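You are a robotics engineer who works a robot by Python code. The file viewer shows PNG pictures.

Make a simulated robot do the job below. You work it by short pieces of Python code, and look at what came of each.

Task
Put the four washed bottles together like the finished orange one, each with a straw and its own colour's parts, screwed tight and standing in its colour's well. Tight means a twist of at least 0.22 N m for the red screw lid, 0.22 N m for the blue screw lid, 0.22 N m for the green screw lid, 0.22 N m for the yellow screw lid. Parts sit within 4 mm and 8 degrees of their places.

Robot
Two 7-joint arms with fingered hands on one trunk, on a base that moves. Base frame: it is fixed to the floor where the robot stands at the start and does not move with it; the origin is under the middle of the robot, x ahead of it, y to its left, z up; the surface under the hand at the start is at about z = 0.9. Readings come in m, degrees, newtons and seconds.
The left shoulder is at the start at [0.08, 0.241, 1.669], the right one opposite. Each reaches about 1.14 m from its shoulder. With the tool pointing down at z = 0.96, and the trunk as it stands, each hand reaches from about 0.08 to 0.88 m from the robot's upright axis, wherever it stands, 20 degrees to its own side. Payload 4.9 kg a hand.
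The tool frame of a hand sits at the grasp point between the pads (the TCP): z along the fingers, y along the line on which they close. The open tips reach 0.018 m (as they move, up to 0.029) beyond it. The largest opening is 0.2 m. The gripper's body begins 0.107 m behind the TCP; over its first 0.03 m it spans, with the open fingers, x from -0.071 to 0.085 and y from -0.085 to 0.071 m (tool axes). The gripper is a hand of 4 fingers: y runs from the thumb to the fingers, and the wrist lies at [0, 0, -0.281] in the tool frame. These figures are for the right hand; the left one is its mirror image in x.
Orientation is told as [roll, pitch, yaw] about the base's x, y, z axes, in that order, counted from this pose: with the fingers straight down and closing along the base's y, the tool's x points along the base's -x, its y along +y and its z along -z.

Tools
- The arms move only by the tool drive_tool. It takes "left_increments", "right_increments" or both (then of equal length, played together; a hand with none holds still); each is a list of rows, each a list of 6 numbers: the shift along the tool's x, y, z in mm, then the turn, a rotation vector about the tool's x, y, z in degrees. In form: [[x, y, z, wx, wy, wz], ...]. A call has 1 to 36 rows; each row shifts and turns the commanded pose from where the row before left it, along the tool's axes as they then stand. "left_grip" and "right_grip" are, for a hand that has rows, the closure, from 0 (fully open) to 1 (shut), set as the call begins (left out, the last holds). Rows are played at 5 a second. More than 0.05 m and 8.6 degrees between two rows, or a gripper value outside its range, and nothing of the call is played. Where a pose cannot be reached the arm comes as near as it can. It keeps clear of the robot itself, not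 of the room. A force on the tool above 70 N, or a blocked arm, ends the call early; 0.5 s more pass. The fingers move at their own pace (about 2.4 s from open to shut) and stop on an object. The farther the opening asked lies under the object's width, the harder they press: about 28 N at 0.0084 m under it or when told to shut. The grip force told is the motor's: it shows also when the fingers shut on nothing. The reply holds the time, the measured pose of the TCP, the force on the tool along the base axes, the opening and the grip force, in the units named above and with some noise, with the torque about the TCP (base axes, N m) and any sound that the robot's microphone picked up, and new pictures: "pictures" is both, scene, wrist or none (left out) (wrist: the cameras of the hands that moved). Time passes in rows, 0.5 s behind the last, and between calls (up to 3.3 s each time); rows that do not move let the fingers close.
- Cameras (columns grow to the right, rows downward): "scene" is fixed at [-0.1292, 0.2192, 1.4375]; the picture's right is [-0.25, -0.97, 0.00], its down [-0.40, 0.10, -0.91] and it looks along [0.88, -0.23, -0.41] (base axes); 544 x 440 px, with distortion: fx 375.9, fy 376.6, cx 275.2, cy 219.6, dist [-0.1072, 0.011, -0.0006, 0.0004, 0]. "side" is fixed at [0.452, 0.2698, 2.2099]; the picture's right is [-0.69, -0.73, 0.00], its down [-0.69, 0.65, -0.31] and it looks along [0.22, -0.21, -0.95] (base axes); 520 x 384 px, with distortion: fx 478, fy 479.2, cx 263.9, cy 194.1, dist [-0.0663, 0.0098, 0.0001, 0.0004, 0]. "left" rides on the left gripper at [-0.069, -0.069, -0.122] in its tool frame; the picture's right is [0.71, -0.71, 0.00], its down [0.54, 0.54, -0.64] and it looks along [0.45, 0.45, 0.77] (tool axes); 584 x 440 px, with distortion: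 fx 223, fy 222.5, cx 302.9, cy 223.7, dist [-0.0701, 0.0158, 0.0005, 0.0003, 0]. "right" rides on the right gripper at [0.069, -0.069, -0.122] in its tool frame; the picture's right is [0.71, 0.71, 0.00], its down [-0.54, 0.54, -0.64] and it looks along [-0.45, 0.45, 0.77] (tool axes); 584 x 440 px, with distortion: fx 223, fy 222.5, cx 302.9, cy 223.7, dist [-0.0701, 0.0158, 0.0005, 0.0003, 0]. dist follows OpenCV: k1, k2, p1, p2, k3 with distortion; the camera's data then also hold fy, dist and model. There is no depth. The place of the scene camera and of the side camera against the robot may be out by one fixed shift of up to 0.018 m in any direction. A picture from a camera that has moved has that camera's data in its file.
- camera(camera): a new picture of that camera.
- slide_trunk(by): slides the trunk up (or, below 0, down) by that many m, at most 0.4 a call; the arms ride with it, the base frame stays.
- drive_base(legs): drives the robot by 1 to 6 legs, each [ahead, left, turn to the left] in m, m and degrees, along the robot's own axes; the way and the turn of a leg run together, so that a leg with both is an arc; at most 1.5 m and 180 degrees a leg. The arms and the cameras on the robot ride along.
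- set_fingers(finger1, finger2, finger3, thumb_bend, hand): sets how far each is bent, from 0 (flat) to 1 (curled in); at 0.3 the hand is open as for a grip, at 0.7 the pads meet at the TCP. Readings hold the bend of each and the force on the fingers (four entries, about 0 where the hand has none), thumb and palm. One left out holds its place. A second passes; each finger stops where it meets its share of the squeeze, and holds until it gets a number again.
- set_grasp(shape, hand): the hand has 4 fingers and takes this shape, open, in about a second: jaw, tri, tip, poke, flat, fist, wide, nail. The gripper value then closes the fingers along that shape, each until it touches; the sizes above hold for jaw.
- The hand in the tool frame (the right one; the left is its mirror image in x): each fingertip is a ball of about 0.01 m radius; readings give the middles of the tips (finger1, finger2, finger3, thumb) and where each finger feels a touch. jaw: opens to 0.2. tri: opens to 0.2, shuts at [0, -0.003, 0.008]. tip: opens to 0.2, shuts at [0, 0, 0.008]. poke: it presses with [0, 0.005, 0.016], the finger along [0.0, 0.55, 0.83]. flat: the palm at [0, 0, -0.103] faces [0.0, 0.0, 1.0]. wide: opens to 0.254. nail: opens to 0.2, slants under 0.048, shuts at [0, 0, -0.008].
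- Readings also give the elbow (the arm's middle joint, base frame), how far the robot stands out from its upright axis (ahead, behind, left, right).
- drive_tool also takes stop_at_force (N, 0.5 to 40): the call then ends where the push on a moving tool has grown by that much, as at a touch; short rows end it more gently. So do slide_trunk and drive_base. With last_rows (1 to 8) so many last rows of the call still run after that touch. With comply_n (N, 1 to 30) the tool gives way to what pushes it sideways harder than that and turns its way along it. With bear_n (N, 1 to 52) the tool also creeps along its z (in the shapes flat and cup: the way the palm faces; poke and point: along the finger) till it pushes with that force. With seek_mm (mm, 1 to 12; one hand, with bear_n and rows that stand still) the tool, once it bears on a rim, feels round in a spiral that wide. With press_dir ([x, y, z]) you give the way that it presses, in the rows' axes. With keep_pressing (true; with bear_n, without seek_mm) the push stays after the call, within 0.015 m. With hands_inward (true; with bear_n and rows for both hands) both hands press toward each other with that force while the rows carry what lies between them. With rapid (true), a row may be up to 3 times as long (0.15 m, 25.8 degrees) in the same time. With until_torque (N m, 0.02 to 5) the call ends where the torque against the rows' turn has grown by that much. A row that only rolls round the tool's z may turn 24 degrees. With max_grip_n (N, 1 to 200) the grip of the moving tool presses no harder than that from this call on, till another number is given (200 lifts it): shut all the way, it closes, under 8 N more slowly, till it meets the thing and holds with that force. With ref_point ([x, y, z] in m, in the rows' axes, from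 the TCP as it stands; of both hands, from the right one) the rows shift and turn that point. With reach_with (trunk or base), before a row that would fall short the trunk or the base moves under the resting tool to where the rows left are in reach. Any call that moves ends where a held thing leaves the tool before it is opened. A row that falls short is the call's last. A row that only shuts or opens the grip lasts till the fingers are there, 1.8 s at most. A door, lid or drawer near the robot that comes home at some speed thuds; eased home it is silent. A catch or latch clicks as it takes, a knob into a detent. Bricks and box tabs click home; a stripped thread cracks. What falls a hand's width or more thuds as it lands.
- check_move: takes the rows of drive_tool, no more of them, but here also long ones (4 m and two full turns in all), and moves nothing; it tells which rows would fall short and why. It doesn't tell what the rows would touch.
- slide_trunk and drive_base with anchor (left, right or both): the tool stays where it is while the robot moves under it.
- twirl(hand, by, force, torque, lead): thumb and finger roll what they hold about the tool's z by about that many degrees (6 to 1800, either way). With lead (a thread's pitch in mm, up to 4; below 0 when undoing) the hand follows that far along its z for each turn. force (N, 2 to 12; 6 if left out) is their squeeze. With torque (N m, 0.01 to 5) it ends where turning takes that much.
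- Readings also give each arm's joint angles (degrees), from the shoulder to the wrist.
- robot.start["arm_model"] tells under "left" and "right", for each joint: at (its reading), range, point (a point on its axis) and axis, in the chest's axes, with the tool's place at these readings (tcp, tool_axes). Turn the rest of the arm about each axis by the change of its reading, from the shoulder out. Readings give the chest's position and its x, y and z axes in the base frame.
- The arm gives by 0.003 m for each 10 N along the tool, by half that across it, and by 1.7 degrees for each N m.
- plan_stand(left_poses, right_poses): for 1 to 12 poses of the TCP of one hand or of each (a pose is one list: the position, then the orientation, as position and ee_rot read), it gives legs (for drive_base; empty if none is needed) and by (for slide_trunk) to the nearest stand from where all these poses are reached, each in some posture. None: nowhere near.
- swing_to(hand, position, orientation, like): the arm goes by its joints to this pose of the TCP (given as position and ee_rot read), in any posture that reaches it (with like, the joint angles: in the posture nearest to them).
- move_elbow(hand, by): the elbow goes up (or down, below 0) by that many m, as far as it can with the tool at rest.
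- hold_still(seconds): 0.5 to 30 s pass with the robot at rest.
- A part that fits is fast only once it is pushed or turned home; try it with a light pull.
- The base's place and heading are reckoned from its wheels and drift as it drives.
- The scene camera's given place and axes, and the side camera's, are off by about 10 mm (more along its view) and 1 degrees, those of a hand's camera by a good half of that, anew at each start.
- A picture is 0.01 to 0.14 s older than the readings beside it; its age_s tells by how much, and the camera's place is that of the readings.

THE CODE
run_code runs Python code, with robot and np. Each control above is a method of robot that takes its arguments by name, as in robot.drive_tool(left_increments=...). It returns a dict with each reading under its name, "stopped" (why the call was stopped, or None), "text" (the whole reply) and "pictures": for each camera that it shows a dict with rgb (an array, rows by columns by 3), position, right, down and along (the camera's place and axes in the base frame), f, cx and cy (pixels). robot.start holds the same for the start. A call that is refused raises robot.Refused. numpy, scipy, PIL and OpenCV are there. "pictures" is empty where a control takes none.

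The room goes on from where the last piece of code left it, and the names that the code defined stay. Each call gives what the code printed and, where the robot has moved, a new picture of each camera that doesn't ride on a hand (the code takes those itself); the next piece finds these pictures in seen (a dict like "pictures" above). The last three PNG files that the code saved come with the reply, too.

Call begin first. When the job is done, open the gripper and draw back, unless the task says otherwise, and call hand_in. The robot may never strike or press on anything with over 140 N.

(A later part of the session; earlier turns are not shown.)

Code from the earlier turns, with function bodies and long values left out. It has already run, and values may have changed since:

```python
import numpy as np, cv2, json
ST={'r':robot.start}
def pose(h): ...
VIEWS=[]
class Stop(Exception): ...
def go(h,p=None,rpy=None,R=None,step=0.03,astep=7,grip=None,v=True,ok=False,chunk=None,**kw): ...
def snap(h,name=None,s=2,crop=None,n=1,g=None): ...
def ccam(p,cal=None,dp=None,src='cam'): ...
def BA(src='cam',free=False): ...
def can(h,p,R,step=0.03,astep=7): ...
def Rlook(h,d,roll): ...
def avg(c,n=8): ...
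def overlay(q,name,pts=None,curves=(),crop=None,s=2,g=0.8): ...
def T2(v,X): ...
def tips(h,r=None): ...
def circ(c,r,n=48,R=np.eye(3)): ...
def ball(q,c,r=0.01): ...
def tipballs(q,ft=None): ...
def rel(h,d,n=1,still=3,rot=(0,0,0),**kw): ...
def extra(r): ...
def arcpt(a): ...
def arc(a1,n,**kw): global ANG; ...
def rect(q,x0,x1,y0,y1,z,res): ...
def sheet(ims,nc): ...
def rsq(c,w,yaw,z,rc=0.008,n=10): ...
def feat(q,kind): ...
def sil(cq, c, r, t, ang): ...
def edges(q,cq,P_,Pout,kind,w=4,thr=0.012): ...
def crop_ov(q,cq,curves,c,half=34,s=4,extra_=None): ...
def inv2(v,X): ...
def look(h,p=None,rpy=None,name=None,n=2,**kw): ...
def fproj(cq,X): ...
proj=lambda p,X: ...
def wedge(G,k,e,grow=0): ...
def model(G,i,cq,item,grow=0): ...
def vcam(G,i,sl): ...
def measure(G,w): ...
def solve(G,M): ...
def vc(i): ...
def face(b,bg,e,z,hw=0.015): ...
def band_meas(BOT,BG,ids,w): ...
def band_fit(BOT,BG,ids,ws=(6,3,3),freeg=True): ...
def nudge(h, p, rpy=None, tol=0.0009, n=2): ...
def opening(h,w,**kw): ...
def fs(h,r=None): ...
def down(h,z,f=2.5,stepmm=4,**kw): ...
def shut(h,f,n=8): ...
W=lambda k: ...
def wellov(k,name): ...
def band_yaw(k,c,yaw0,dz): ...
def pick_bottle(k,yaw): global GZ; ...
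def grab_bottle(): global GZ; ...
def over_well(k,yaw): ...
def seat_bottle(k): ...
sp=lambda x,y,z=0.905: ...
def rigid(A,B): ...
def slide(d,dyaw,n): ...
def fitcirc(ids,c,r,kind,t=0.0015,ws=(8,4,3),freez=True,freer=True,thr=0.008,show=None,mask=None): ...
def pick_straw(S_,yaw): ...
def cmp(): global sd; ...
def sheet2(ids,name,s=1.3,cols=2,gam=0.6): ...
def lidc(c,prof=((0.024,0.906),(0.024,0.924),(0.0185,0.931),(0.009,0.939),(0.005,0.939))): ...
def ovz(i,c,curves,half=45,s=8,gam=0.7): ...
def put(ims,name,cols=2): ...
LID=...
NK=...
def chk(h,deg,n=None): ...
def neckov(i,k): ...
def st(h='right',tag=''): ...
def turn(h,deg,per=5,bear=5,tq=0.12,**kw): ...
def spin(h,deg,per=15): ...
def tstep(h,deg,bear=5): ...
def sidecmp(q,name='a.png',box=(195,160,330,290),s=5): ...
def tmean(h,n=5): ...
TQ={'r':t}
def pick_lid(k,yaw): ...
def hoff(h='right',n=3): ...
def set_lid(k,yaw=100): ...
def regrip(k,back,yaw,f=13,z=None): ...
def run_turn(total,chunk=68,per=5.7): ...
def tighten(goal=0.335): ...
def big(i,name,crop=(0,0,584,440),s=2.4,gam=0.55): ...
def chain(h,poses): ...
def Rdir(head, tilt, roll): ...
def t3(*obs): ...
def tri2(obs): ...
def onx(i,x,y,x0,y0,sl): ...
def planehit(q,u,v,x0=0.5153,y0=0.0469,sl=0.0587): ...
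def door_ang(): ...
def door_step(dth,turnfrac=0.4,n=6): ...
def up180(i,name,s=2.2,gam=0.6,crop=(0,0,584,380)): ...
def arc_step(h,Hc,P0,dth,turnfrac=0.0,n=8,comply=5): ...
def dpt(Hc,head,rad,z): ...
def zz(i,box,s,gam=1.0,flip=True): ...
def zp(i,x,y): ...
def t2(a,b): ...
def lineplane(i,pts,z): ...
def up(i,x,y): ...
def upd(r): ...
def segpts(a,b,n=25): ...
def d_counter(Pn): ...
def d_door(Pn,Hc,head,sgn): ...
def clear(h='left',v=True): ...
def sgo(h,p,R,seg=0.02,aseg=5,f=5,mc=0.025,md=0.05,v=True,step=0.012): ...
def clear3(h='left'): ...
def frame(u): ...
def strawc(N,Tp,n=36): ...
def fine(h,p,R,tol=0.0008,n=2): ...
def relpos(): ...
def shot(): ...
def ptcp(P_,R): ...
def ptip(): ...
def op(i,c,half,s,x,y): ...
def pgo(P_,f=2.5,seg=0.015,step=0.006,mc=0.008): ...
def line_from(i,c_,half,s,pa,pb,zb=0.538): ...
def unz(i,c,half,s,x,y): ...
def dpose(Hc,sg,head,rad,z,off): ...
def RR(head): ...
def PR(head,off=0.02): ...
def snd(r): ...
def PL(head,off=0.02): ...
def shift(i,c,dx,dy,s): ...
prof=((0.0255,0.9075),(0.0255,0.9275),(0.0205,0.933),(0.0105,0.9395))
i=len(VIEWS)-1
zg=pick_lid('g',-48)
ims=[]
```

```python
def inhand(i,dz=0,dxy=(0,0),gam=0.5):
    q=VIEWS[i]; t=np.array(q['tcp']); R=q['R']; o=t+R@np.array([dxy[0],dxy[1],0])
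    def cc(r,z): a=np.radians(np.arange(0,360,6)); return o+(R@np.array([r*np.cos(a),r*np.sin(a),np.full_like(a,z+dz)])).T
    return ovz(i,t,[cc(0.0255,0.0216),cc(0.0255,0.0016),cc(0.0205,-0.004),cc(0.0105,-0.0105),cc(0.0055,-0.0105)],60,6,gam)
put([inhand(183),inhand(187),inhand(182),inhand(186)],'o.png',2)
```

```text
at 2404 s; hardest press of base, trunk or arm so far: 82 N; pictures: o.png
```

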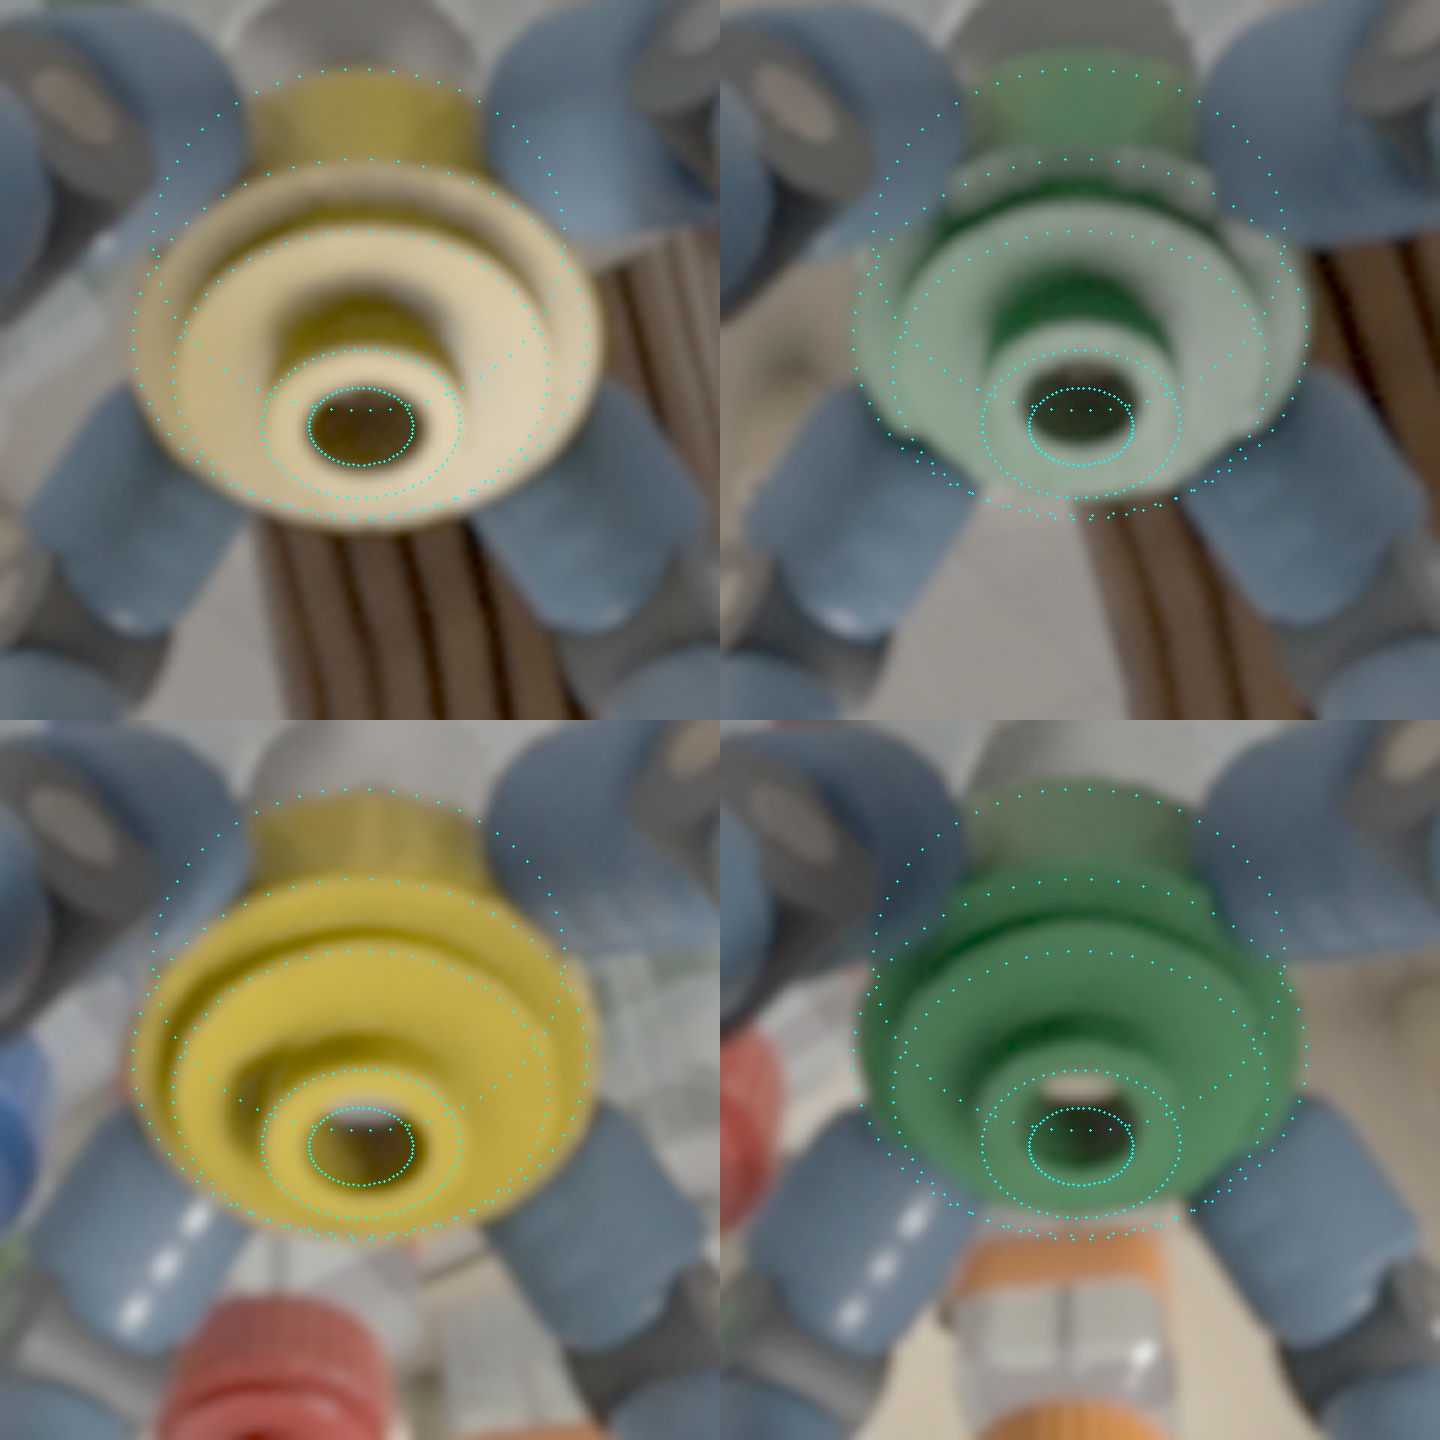

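```python
o=set_lid('g')
r=upd(robot.drive_tool(right_increments=[[0]*6]*6,bear_n=5,max_grip_n=13)); st('right','bear'); fs('right')
q=look('right',n=3); i=len(VIEWS)-1; put([inhand(i,0.004),inhand(184,0)],'o.png',2)
```

```text
off [-0.3 -0.3  0. ]
at [0.6366 0.0771 1.0761] err mm [ 0.9  0.7 -0.1] rot [ 0.2 -0.2 99.7]
touch p [0.6363 0.0773 1.0515] rpy [ 0.2 -0.2 99.7] F [0.0, 0.6, -0.1] T [0.02, 0.01, -0.02] op 0.045 gf 18.3 [] stopped in row 15 (right hand): the force on the tool changed by as much as was asked; the commanded pose now 
bear p [0.6372 0.0779 1.0524] rpy [ 0.1 -0.1 99.7] F [2.4, 1.3, 6.6] T [0.02, -0.06, 0.01] op 0.0442 gf 12.9 [] 
right pos [0.6372, 0.0779, 1.0524] open 0.0442 gf 12.9 ff [12.5, 14.6, 12.4, 0.1, 15.6, 0.0] F [0.96, 0.2, 4.15] T [0.02, -0.06, 0.01] ['right_touch: [[0.025, 0.0003, 0.0071], [-0.0003, 0.0251, 0.0077], [-0.0258, 0.0004, 0.0079], [0.0003, -0.0245, 0.0073]]'] None
view 188 [0.6366 0.0781 1.0513] [ 0.1286 -0.1675 99.7168]
at 2416 s; hardest press of base, trunk or arm so far: 82 N; pictures: scene, side, o.png
```

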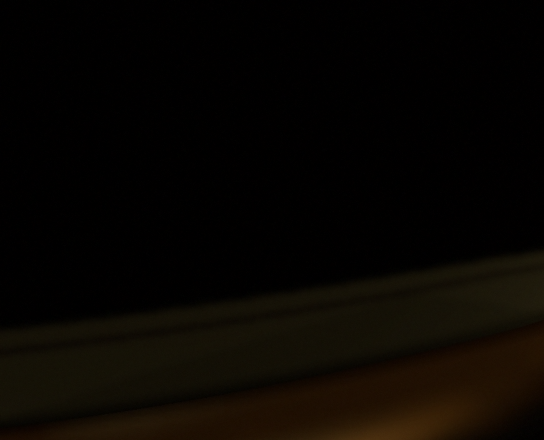

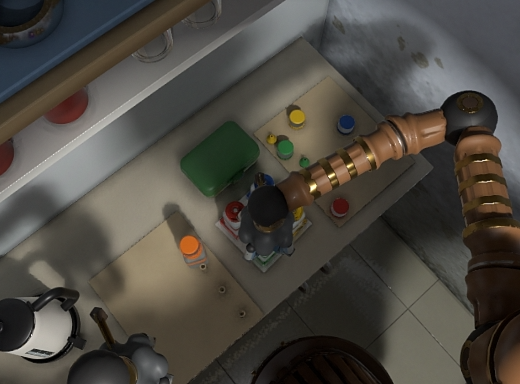

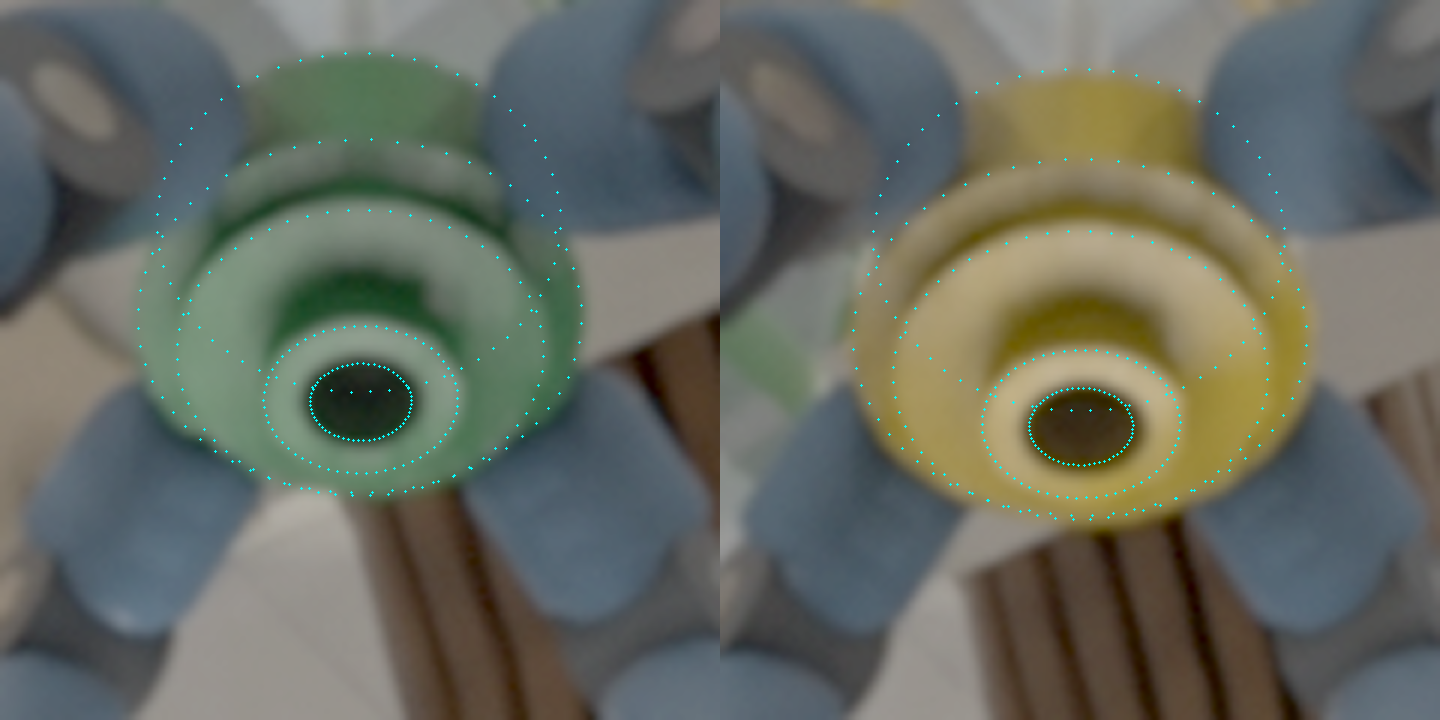

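```python
d1=run_turn(272); print(d1, ST['r']['right_elbow']); fs('right')
q=look('right',n=3); i=len(VIEWS)-1; put([inhand(i,0.004)],'o.png',1)
```

```text
turn p [0.6373 0.078  1.052 ] rpy [ 0.3 -0.3 31.7] F [-1.3, 0.9, 4.4] T [0.11, 0.0, -0.02] op 0.0442 gf 13.5 [] 
turn p [0.6378 0.077  1.0498] rpy [  0.1   0.1 -36.3] F [0.8, 1.6, 5.2] T [0.05, -0.09, 0.07] op 0.0442 gf 13.5 [] 
turn p [0.6377 0.0774 1.0499] rpy [   0.2    0.2 -104. ] F [1.2, 0.6, 4.0] T [-0.04, -0.04, 0.05] op 0.0442 gf 12.9 [] 
turn p [0.6378 0.0772 1.0494] rpy [  -0.2    0.  -172.5] F [0.5, 0.9, 4.0] T [-0.04, 0.02, 0.04] op 0.0442 gf 12.6 [] 
272.20000000000005 [0.3882, -0.2163, 1.1696]
right pos [0.6378, 0.0772, 1.0494] open 0.0442 gf 12.6 ff [12.1, 13.8, 11.9, 0.0, 14.8, 0.0] F [0.5, 0.9, 4.0] T [-0.04, 0.02, 0.04] ['right_touch: [[0.0254, 0.0, 0.0064], [0.0001, 0.0249, 0.0095], [-0.0258, 0.0005, 0.0075], [-0.0003, -0.0248, 0.0074]]'] None
view 189 [0.6374 0.0775 1.0506] [   0.0149    0.018  -172.4156]
at 2430 s; hardest press of base, trunk or arm so far: 82 N; pictures: scene, side, o.png
```

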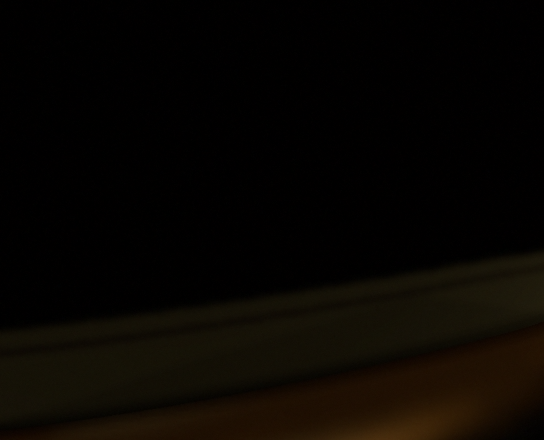

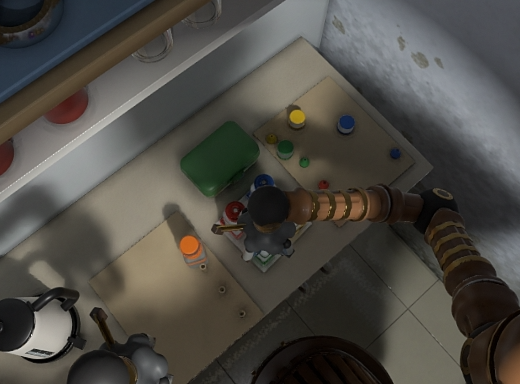

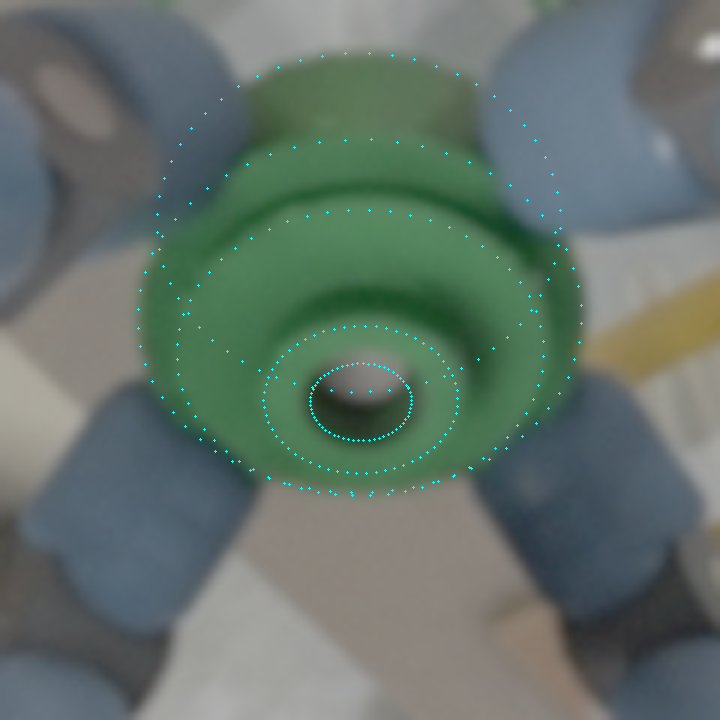

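```python
regrip('g',272,100,z=1.0445)
d2=run_turn(272); print(d2, ST['r']['right_elbow'])
assert d2>265
regrip('g',272,100,z=1.0418)
d3=run_turn(264,chunk=44,per=4); print(d3, ST['r']['right_elbow']); tmean('right',3); fs('right')
```

```text
at [0.6371 0.0787 1.0798] err mm [ 0.7 -0.5 -0.3] rot [ 0.1 -0.  99.8]
right pos [0.6384, 0.0794, 1.0436] open 0.0464 gf 13.3 ff [13.0, 11.5, 12.8, 0.0, 11.1, 0.0] F [0.13, 0.03, 0.19] T [0.0, -0.03, -0.03] ['right_touch: [[0.0248, -0.0007, 0.0079], [0.0003, 0.0252, 0.0078], [-0.025, -0.0004, 0.0077], [-0.0005, -0.025, 0.0071]]'] None
turn p [0.6373 0.0781 1.0419] rpy [ 0.  -0.3 31.9] F [1.8, 1.1, 3.6] T [-0.05, -0.05, 0.0] op 0.0464 gf 12.8 [] 
turn p [0.638  0.0784 1.0421] rpy [  0.3  -0.2 -36.3] F [1.6, 0.8, 5.6] T [-0.01, -0.06, 0.04] op 0.0463 gf 13.1 [] 
turn p [0.6372 0.0792 1.041 ] rpy [   0.1    0.2 -103.9] F [1.8, 0.8, 3.9] T [0.0, -0.02, 0.01] op 0.0463 gf 13.5 [] 
turn p [0.6382 0.0787 1.0405] rpy [   0.     0.2 -172.6] F [1.3, 0.8, 4.3] T [0.02, -0.02, 0.04] op 0.0463 gf 12.7 [] 
272.5 [0.3789, -0.2106, 1.1609]
at [0.6375 0.0785 1.0772] err mm [ 0.3 -0.3 -0.4] rot [-0.3 -0.  99.8]
right pos [0.6388, 0.08, 1.041] open 0.0452 gf 13.3 ff [12.9, 12.1, 12.3, 0.1, 12.0, 0.1] F [-0.29, 0.06, -0.01] T [-0.03, 0.01, 0.03] ['right_touch: [[0.0263, -0.0003, 0.0081], [0.0012, 0.0259, 0.0085], [-0.0246, 0.0004, 0.0081], [-0.0001, -0.0255, 0.0078]]'] None
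turn p [0.6393 0.0795 1.0403] rpy [-0.4 -0.1 56. ] F [0.6, 0.0, 3.8] T [-0.07, -0.05, 0.06] op 0.0458 gf 13.1 [] 
turn p [0.6388 0.079  1.0399] rpy [ 0.  -0.4 11.9] F [0.8, -0.5, 4.7] T [-0.1, 0.0, 0.03] op 0.0458 gf 12.6 [] 
turn p [0.6382 0.0783 1.0399] rpy [  0.   -0.3 -32.3] F [0.7, -0.6, 4.3] T [-0.01, 0.05, 0.08] op 0.0454 gf 12.7 [] 
turn p [0.6375 0.0786 1.0392] rpy [  0.   -0.3 -75.9] F [1.4, -1.6, 5.5] T [0.01, 0.0, 0.12] op 0.0458 gf 12.8 [] 
turn p [0.6378 0.079  1.0395] rpy [ -0.3  -0.1 -88.1] F [0.2, -0.2, 0.7] T [0.02, 0.07, 0.07] op 0.0456 gf 13.4 [] stopped in row 5 (right hand): the torque grew by the amount asked; the commanded pose is now the measured one
187.9 [0.4019, -0.2473, 1.2079]
Tz [0.09, 0.07, 0.06] 0.073
right pos [0.6377, 0.0789, 1.0395] open 0.0456 gf 13.1 ff [12.7, 11.9, 13.1, 0.0, 11.4, 0.0] F [0.26, -0.44, 0.38] T [0.03, 0.03, 0.06] ['right_touch: [[0.025, -0.001, 0.0078], [0.0004, 0.0262, 0.0075], [-0.0248, 0.0001, 0.0076], [-0.0001, -0.0252, 0.0083]]'] None
at 2489 s; hardest press of base, trunk or arm so far: 82 N; pictures: scene, side
```

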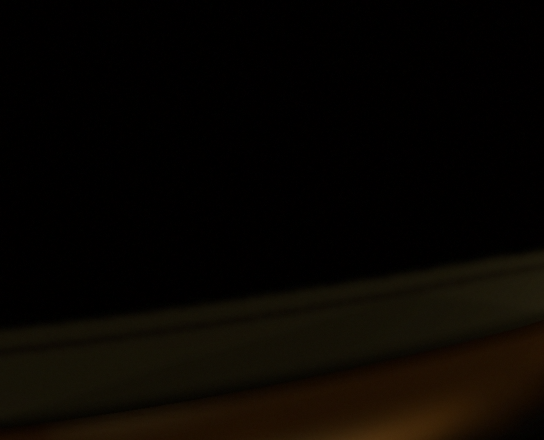

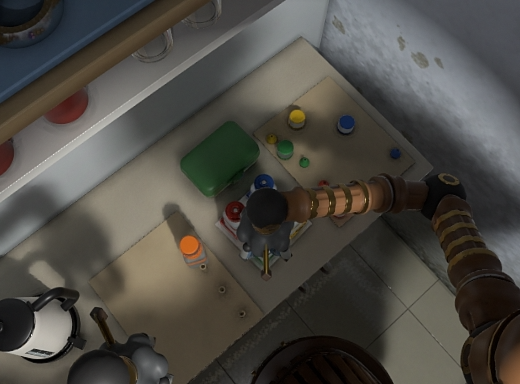

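```python
TQ['g']=tighten(0.325); print(TQ); fs('right')
```

```text
Tz [0.06, 0.07, 0.11] 0.08
step p [0.6378 0.0786 1.0392] rpy [  0.   -0.3 -90.6] F [-0.7, -1.7, 3.8] T [0.01, 0.04, 0.3] op 0.0456 gf 12.7 [] 
Tz [0.36, 0.32, 0.37] 0.35
Tz [0.36, 0.31, 0.35, 0.37] 0.348
{'r': 0.34400000000000003, 'b': 0.34500000000000003, 'y': 0.385, 'g': 0.34750000000000003}
right pos [0.6378, 0.0787, 1.0391] open 0.0458 gf 13.0 ff [13.3, 12.5, 13.4, 0.0, 12.8, 0.1] F [-0.45, -0.45, 4.01] T [-0.02, 0.04, 0.37] ['right_touch: [[0.0248, -0.0015, 0.0077], [0.0, 0.0257, 0.0072], [-0.025, 0.0006, 0.0078], [0.0001, -0.0246, 0.0086]]'] None
at 2495 s; hardest press of base, trunk or arm so far: 82 N; pictures: scene, side
```

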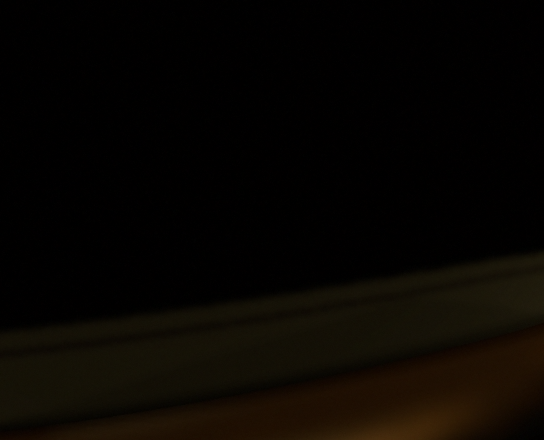

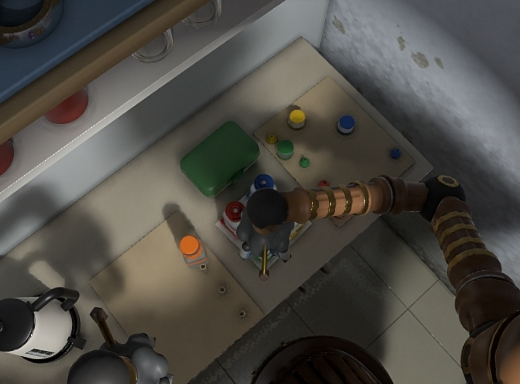

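```python
opening('right',0.07); rel('right',[0,0,60],n=4); go('right',(*NK['g'],1.14),(0,0,-48),v=False)
SP={'r':(0.6525,-0.1745),'g':(0.7405,-0.1845),'y':(0.8605,-0.1665),'b':(0.5765,-0.398)}
go('right',(*SP['r'],1.14),(0,0,-48),v=False)
ims=[];IS=[]
for yaw in (-48,42):
    q=look('right',(*SP['r'],0.985),(0,0,yaw),n=4); i=len(VIEWS)-1; IS.append(i)
    ims.append(ovz(i,(*SP['r'],0.92),[circ((*SP['r'],0.9075),0.013),circ((*SP['r'],0.935),0.004)],35,10,0.5))
put(ims,'o.png',2); clear('right')
```

```text
view 190 [ 0.6535 -0.1741  0.9852] [  0.0939   0.1845 -48.13  ]
view 191 [ 0.6522 -0.1729  0.9872] [ 0.2146 -0.0834 42.2356]
clear {'ctr': (0.115, 'hand'), 'dL': (0.23, 'hand'), 'dR': (0.18, 'hand')} elb [ 0.3239 -0.3932  1.411 ] q [76.9, 82.1, -113.3, 111.9, 73.2, -71.5, -92.2]
at 2515 s; hardest press of base, trunk or arm so far: 82 N; pictures: scene, side, o.png
```

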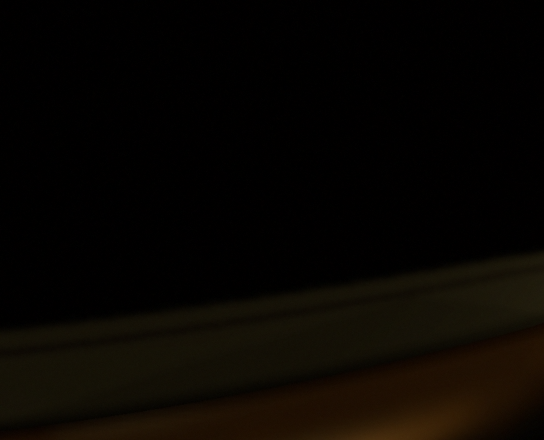

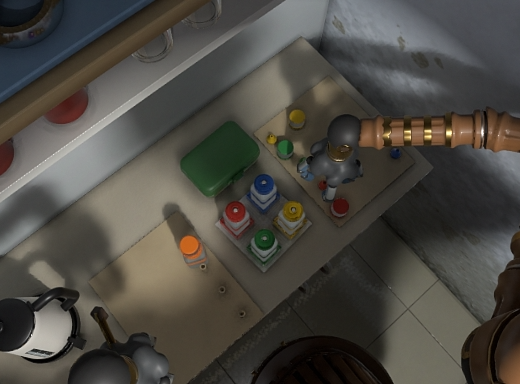

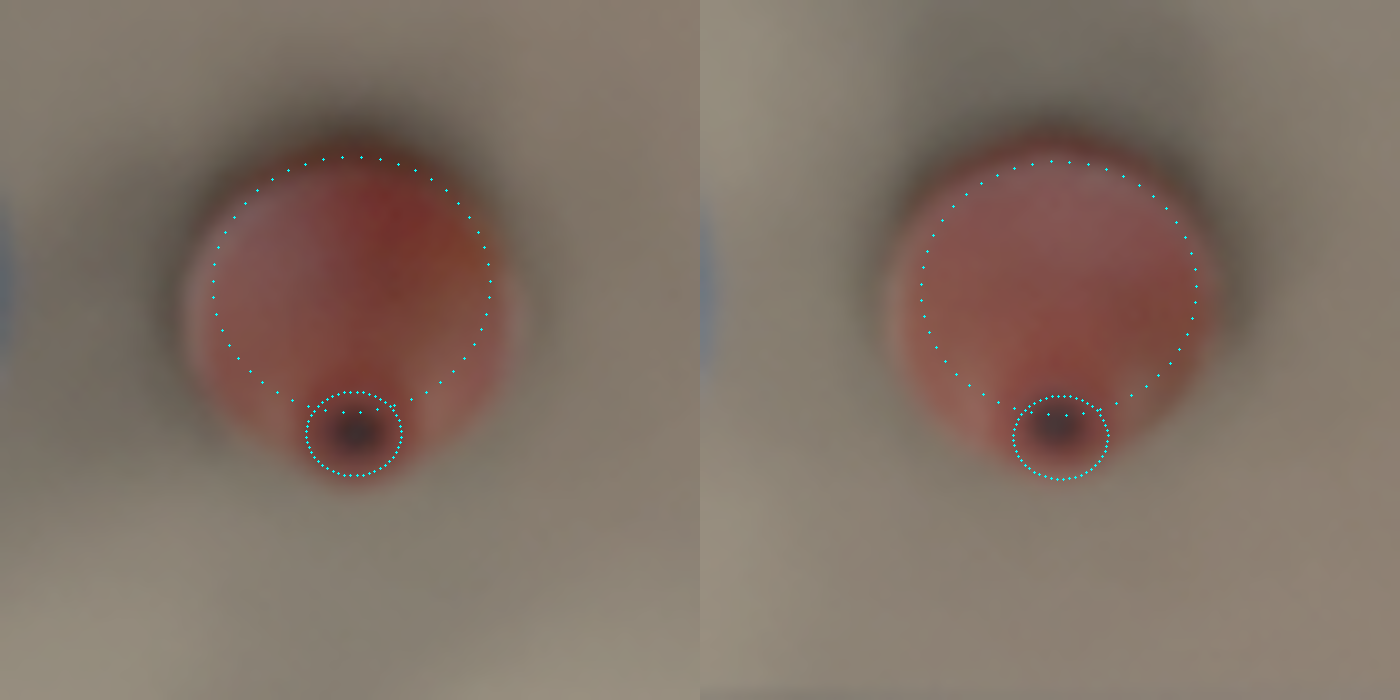

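```python
cands=[]
tg={'r':(*SP['r'],0.92),'g':(*SP['g'],0.92),'b':(*SP['b'],0.92),'y':(*SP['y'],0.92),'o':(0.748,0.224,1.06)}
for i,q in enumerate(VIEWS):
    try: c=vc(i)
    except Exception: continue
    for k,X in tg.items():
        d=np.array(X)-np.array(c['position']); L=np.linalg.norm(d); el=np.degrees(np.arcsin(-d[2]/L))
        if np.dot(d,c['along'])/L<0.5: continue
        u=np.array(proj(c,X)).ravel()
        if 10<u[0]<574 and 10<u[1]<330 and el<42: cands.append((k,i,q.get('h'),round(L,2),round(el)))
for k in tg: print(k,sorted([c[1:] for c in cands if c[0]==k],key=lambda c:c[2])[:10])
```

```text
r [(41, 'right', np.float64(0.29), 30), (101, 'right', np.float64(0.31), 24), (37, 'left', np.float64(0.32), 42), (102, 'right', np.float64(0.32), 29), (139, 'left', np.float64(0.33), 34), (100, 'right', np.float64(0.34), 33), (107, 'right', np.float64(0.38), 29), (141, 'left', np.float64(0.38), 36), (168, 'right', np.float64(0.38), -17), (88, 'left', np.float64(0.41), 40)]
g [(56, 'right', np.float64(0.3), 30), (101, 'right', np.float64(0.31), 24), (102, 'right', np.float64(0.32), 29), (100, 'right', np.float64(0.34), 33), (107, 'right', np.float64(0.34), 32), (185, 'right', np.float64(0.35), 38), (41, 'right', np.float64(0.36), 23), (70, 'left', np.float64(0.36), 40), (139, 'left', np.float64(0.39), 29), (38, 'right', np.float64(0.4), 41)]
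b [(22, 'right', np.float64(0.39), 41), (168, 'right', np.float64(0.39), -17), (14, 'right', np.float64(0.42), 28), (23, 'right', np.float64(0.47), 36), (167, 'right', np.float64(0.5), 9), (178, 'right', np.float64(0.52), 35), (70, 'left', np.float64(0.53), 26), (72, 'left', np.float64(0.53), 31), (94, 'left', np.float64(0.53), 31), (97, 'left', np.float64(0.53), 31)]
y [(44, 'right', np.float64(0.27), 40), (45, 'right', np.float64(0.27), 40), (43, 'right', np.float64(0.28), 41), (46, 'right', np.float64(0.28), 38), (56, 'right', np.float64(0.28), 33), (191, 'right', np.float64(0.3), 38), (40, 'right', np.float64(0.31), 40), (181, 'right', np.float64(0.32), 42), (37, 'left', np.float64(0.33), 41), (47, 'right', np.float64(0.33), 37)]
o [(76, 'left', np.float64(0.19), 41), (88, 'left', np.float64(0.21), 34), (89, 'left', np.float64(0.22), 38), (73, 'left', np.float64(0.23), 32), (105, 'right', np.float64(0.23), 26), (188, 'right', np.float64(0.23), 28), (71, 'left', np.float64(0.25), 29), (78, 'left', np.float64(0.25), 41), (104, 'right', np.float64(0.26), 37), (176, 'right', np.float64(0.26), 38)]
at 2515 s; hardest press of base, trunk or arm so far: 82 N; pictures: none, as the robot has not moved
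```

```python
def spc(c,z0=0.9075,prof=((0.015,0),(0.015,0.008),(0.005,0.019),(0.005,0.0275))):
    return [circ((c[0],c[1],z0+z),r)[::3] for r,z in prof]
ims=[ovz(i,(*SP[k],0.92),[],16,16,0.6) for k,i in (('r',139),('r',41),('g',139),('r',37),('r',101),('g',101))]
put(ims,'o.png',3)
ims=[ovz(i,(0.748,0.224,1.055),[],40,7,0.6) for i in (76,88,73,156,71,158)]
put(ims,'o2.png',3)
```

```text
at 2515 s; hardest press of base, trunk or arm so far: 82 N; pictures: o.png, o2.png
```

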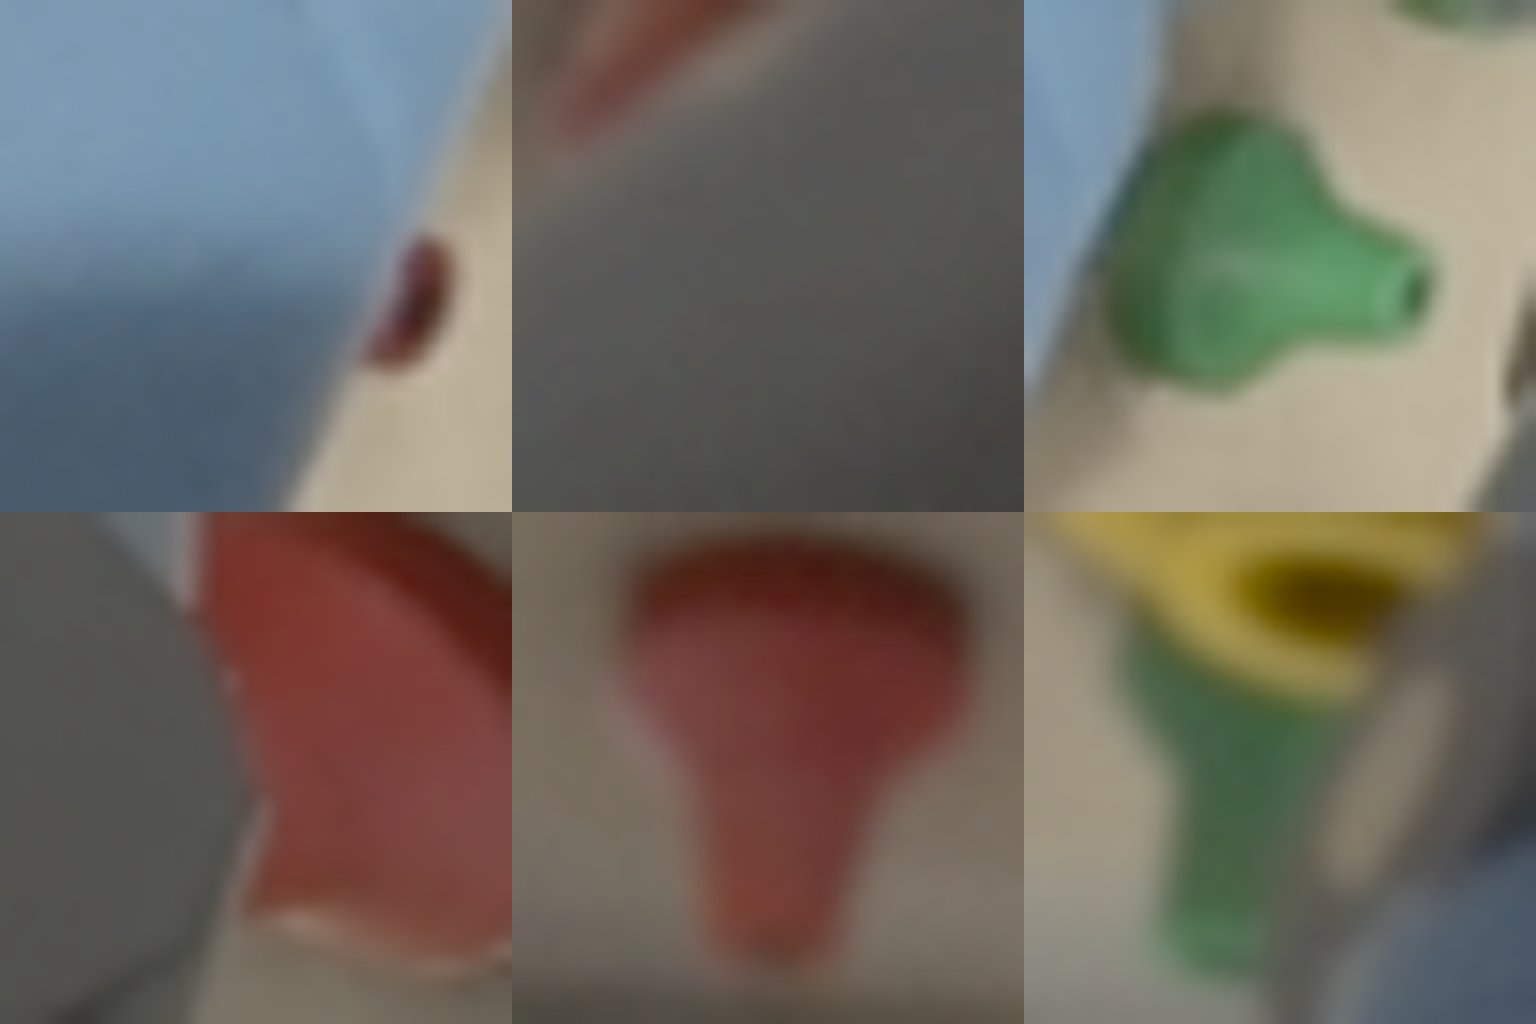

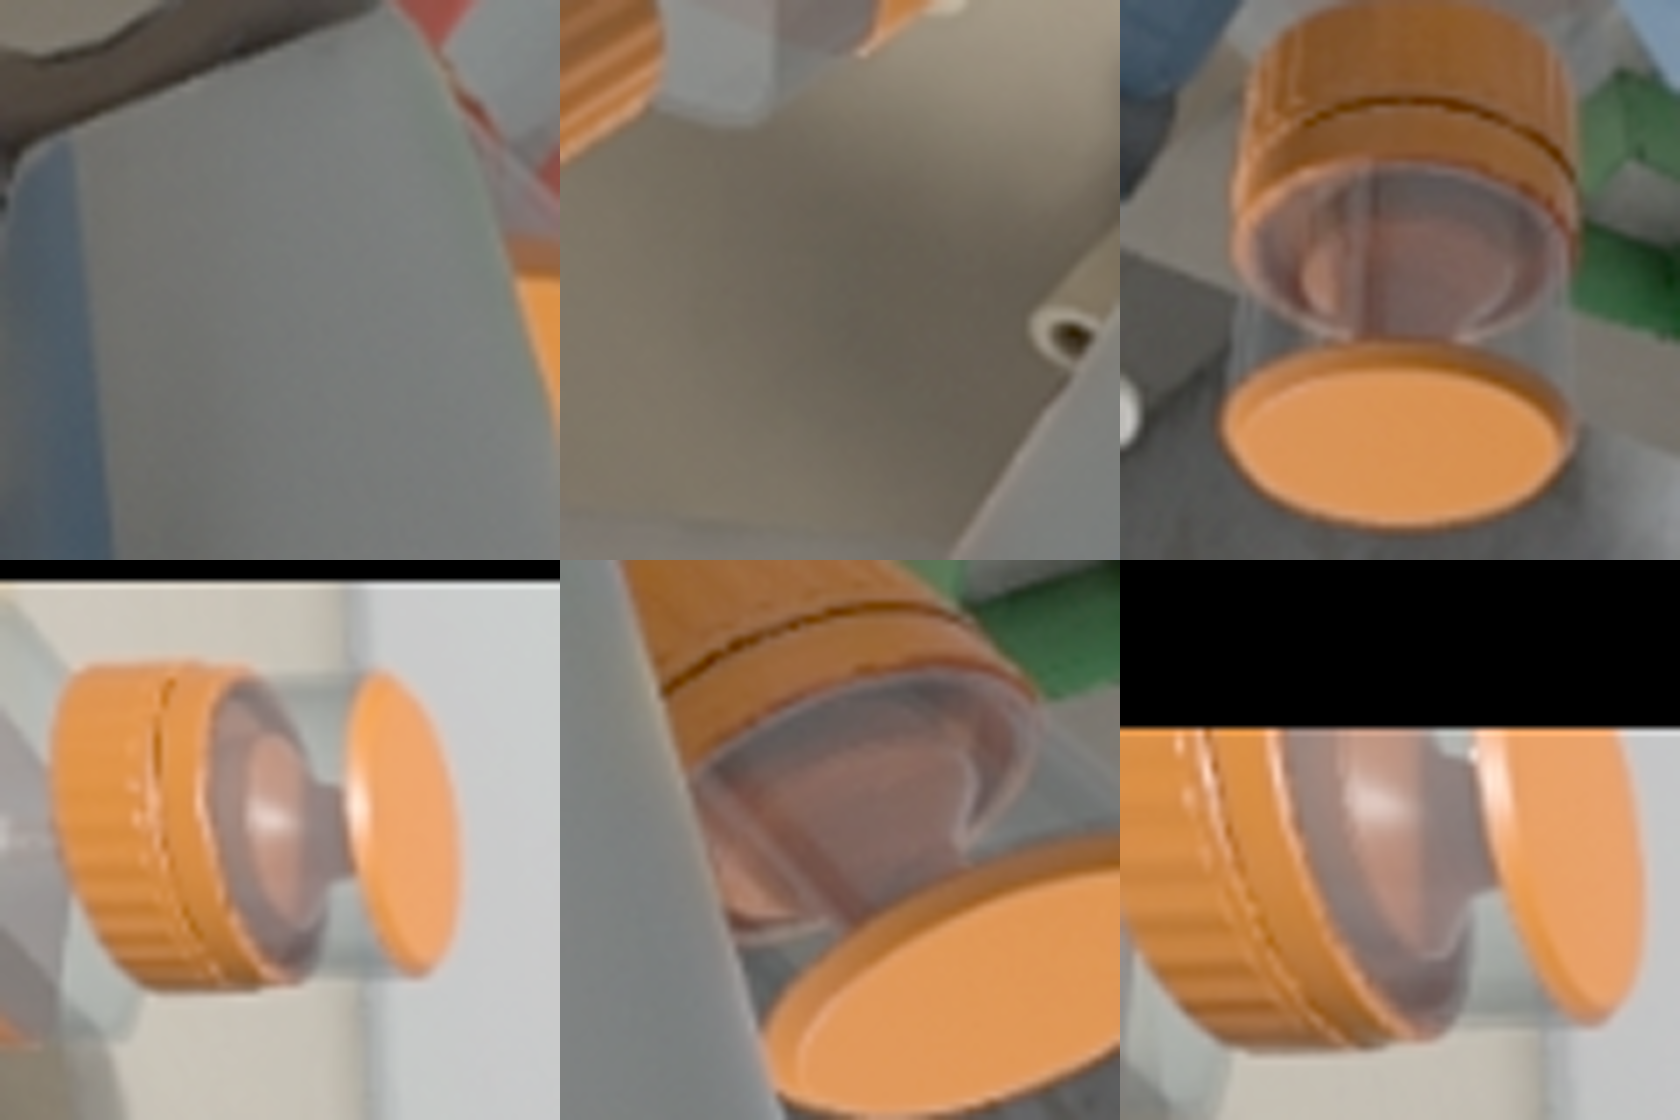

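```python
SP['r']=tuple(np.mean([shift(190,(*SP['r'],0.935),1,0,10),shift(191,(*SP['r'],0.935),-4,-8,10)],0).round(4)); print(SP['r'])
def inh(i,curves,half=50,s=7,gam=0.5,dxy=(0,0)):
    q=VIEWS[i]; t=np.array(q['tcp']); R=q['R']; o=t+R@np.array([dxy[0],dxy[1],0])
    def cc(r,z): a=np.radians(np.arange(0,360,8)); return o+(R@np.array([r*np.cos(a),r*np.sin(a),np.full_like(a,z)])).T
    return ovz(i,t+R@np.array([0,0,0.012]),[cc(r,z) for r,z in curves],half,s,gam)
def pick_spout(k,yaw,zg=0.9375):
    h='right'; c=SP[k]
    opening(h,0.034,max_grip_n=200)
    go(h,(*c,0.97),(0,0,yaw),v=False); nudge(h,(*c,0.97),(0,0,yaw),tol=0.0007)
    r=down(h,zg,f=2,stepmm=3); st(h,'down'); assert not r['stopped']
    fine(h,(*c,zg),None,tol=0.0009,n=1)
    shut(h,9); z=pose(h)[0][2]
    return z
zg=pick_spout('r',42)
q=look('right',n=3); i0=len(VIEWS)-1
rel('right',[0,0,30],n=5); fs('right')
q=look('right',n=3); i1=len(VIEWS)-1
SC=lambda d:[(0.015,d),(0.015,d-0.007),(0.0055,d-0.0275)]
put([inh(i0,SC(zg-0.9075)),inh(i1,SC(zg-0.9075))],'o.png',2)
```

```text
(np.float64(0.6527), np.float64(-0.1749))
at [ 0.6528 -0.1746  0.9701] err mm [-0.1 -0.3 -0.1] rot [-0.1  0.1 41.9]
down p [ 0.6519 -0.1746  0.9373] rpy [-0.1  0.2 41.9] F [0.1, -0.1, -0.2] T [0.01, -0.03, 0.0] op 0.035 gf 0.1 [] 
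err [ 0.8 -0.4 -0.1]
right pos [0.6519, -0.1745, 0.9377] open 0.0153 gf 9.1 ff [8.6, 5.8, 8.1, 0.1, 6.0, 0.1] F [-0.58, 0.22, 0.34] T [-0.01, -0.01, -0.02] ['right_touch: [[0.0103, 0.0007, 0.0119], [-0.001, 0.009, 0.0112], [-0.0099, -0.0003, 0.0119], [0.0, -0.0101, 0.0117]]'] None
view 192 [ 0.6519 -0.1739  0.9377] [-0.1141 -0.024  41.9209]
right pos [0.6518, -0.174, 0.9664] open 0.0152 gf 8.7 ff [8.5, 5.6, 8.0, 0.1, 6.0, 0.0] F [-0.02, 0.1, 0.1] T [0.0, 0.0, 0.0] ['right_touch: [[0.0097, 0.0003, 0.0122], [0.0, 0.0089, 0.0112], [-0.0095, -0.0014, 0.0124], [-0.0007, -0.0111, 0.0113]]'] None
view 193 [ 0.6505 -0.175   0.9669] [-0.1736  0.0908 41.8754]
at 2531 s; hardest press of base, trunk or arm so far: 82 N; pictures: scene, side, o.png
```

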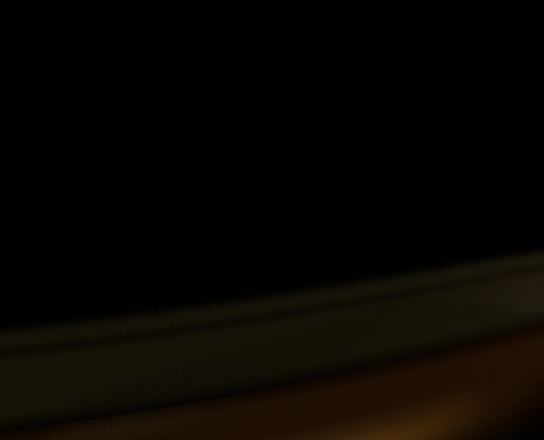

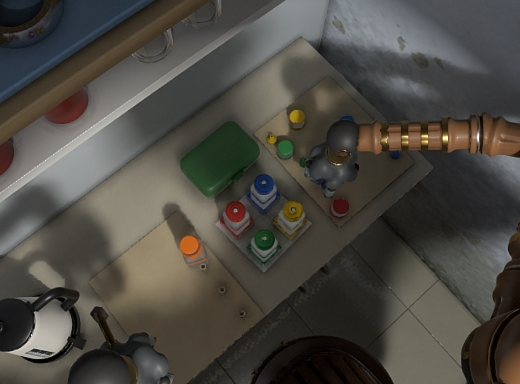

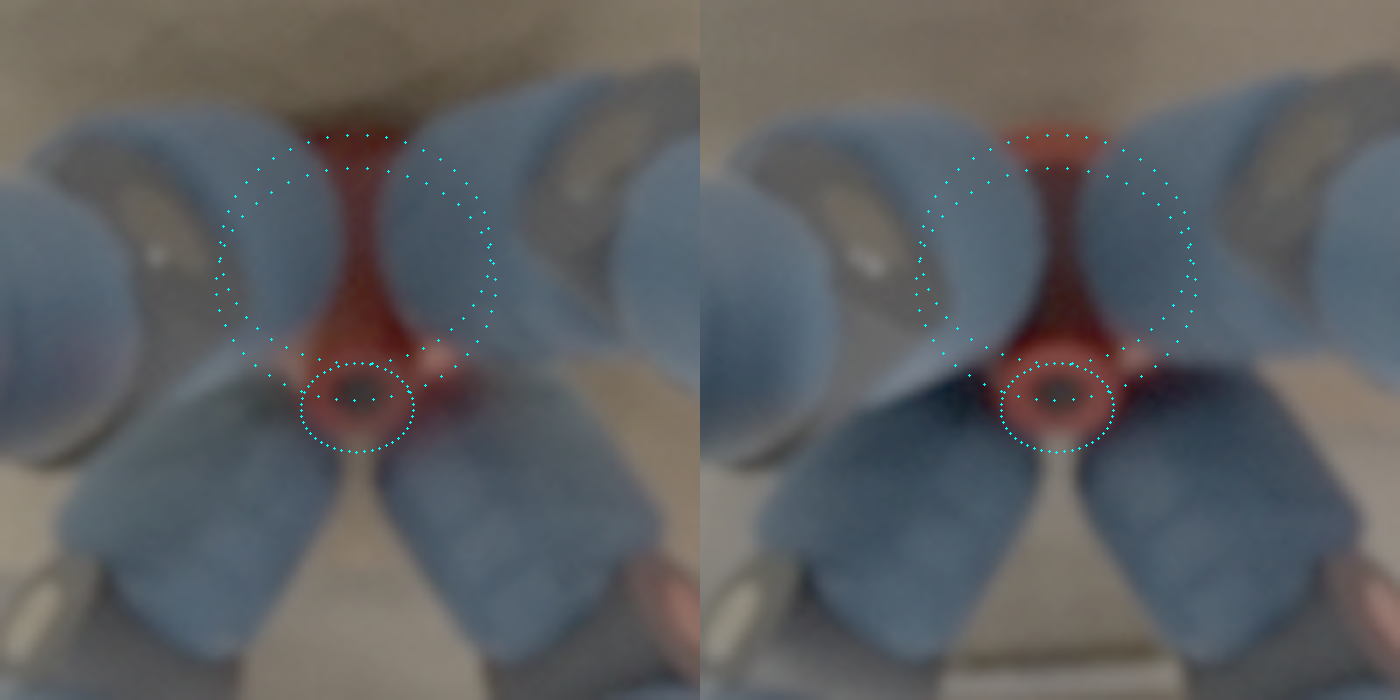

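```python
go('right',(*SP['r'],1.14),(0,0,42),v=False)
go('right',(*NK['r'],1.14),(0,0,42),v=False)
def nipov(i,k):
    q=VIEWS[i]; t=np.array(q['tcp'])
    return ovz(i,(*NK[k],1.06),[circ((*NK[k],1.050),0.0105),circ((*NK[k],1.018),0.0255),circ((*NK[k],1.038),0.0255),circ((t[0],t[1],t[2]-0.031),0.015)],50,7,0.5)
ims=[]
for yaw in (42,-48):
    q=look('right',(*NK['r'],1.135),(0,0,yaw),n=3); ims.append(nipov(len(VIEWS)-1,'r'))
put(ims,'o.png',2); fs('right')
```

```text
view 194 [0.7413 0.0814 1.1362] [ 0.1607 -0.1946 41.8078]
view 195 [0.7411 0.083  1.1355] [ -0.4876   0.0262 -47.6896]
right pos [0.7407, 0.082, 1.1355] open 0.014 gf 9.1 ff [8.3, 4.7, 8.4, 0.0, 6.8, 0.0] F [0.3, -0.15, 0.07] T [0.02, -0.01, 0.02] ['right_touch: [[0.0102, -0.0002, 0.0115], [-0.0003, 0.0096, 0.0105], [-0.01, -0.0011, 0.0119], [0.0002, -0.01, 0.0114]]'] None
at 2545 s; hardest press of base, trunk or arm so far: 82 N; pictures: scene, side, o.png
```

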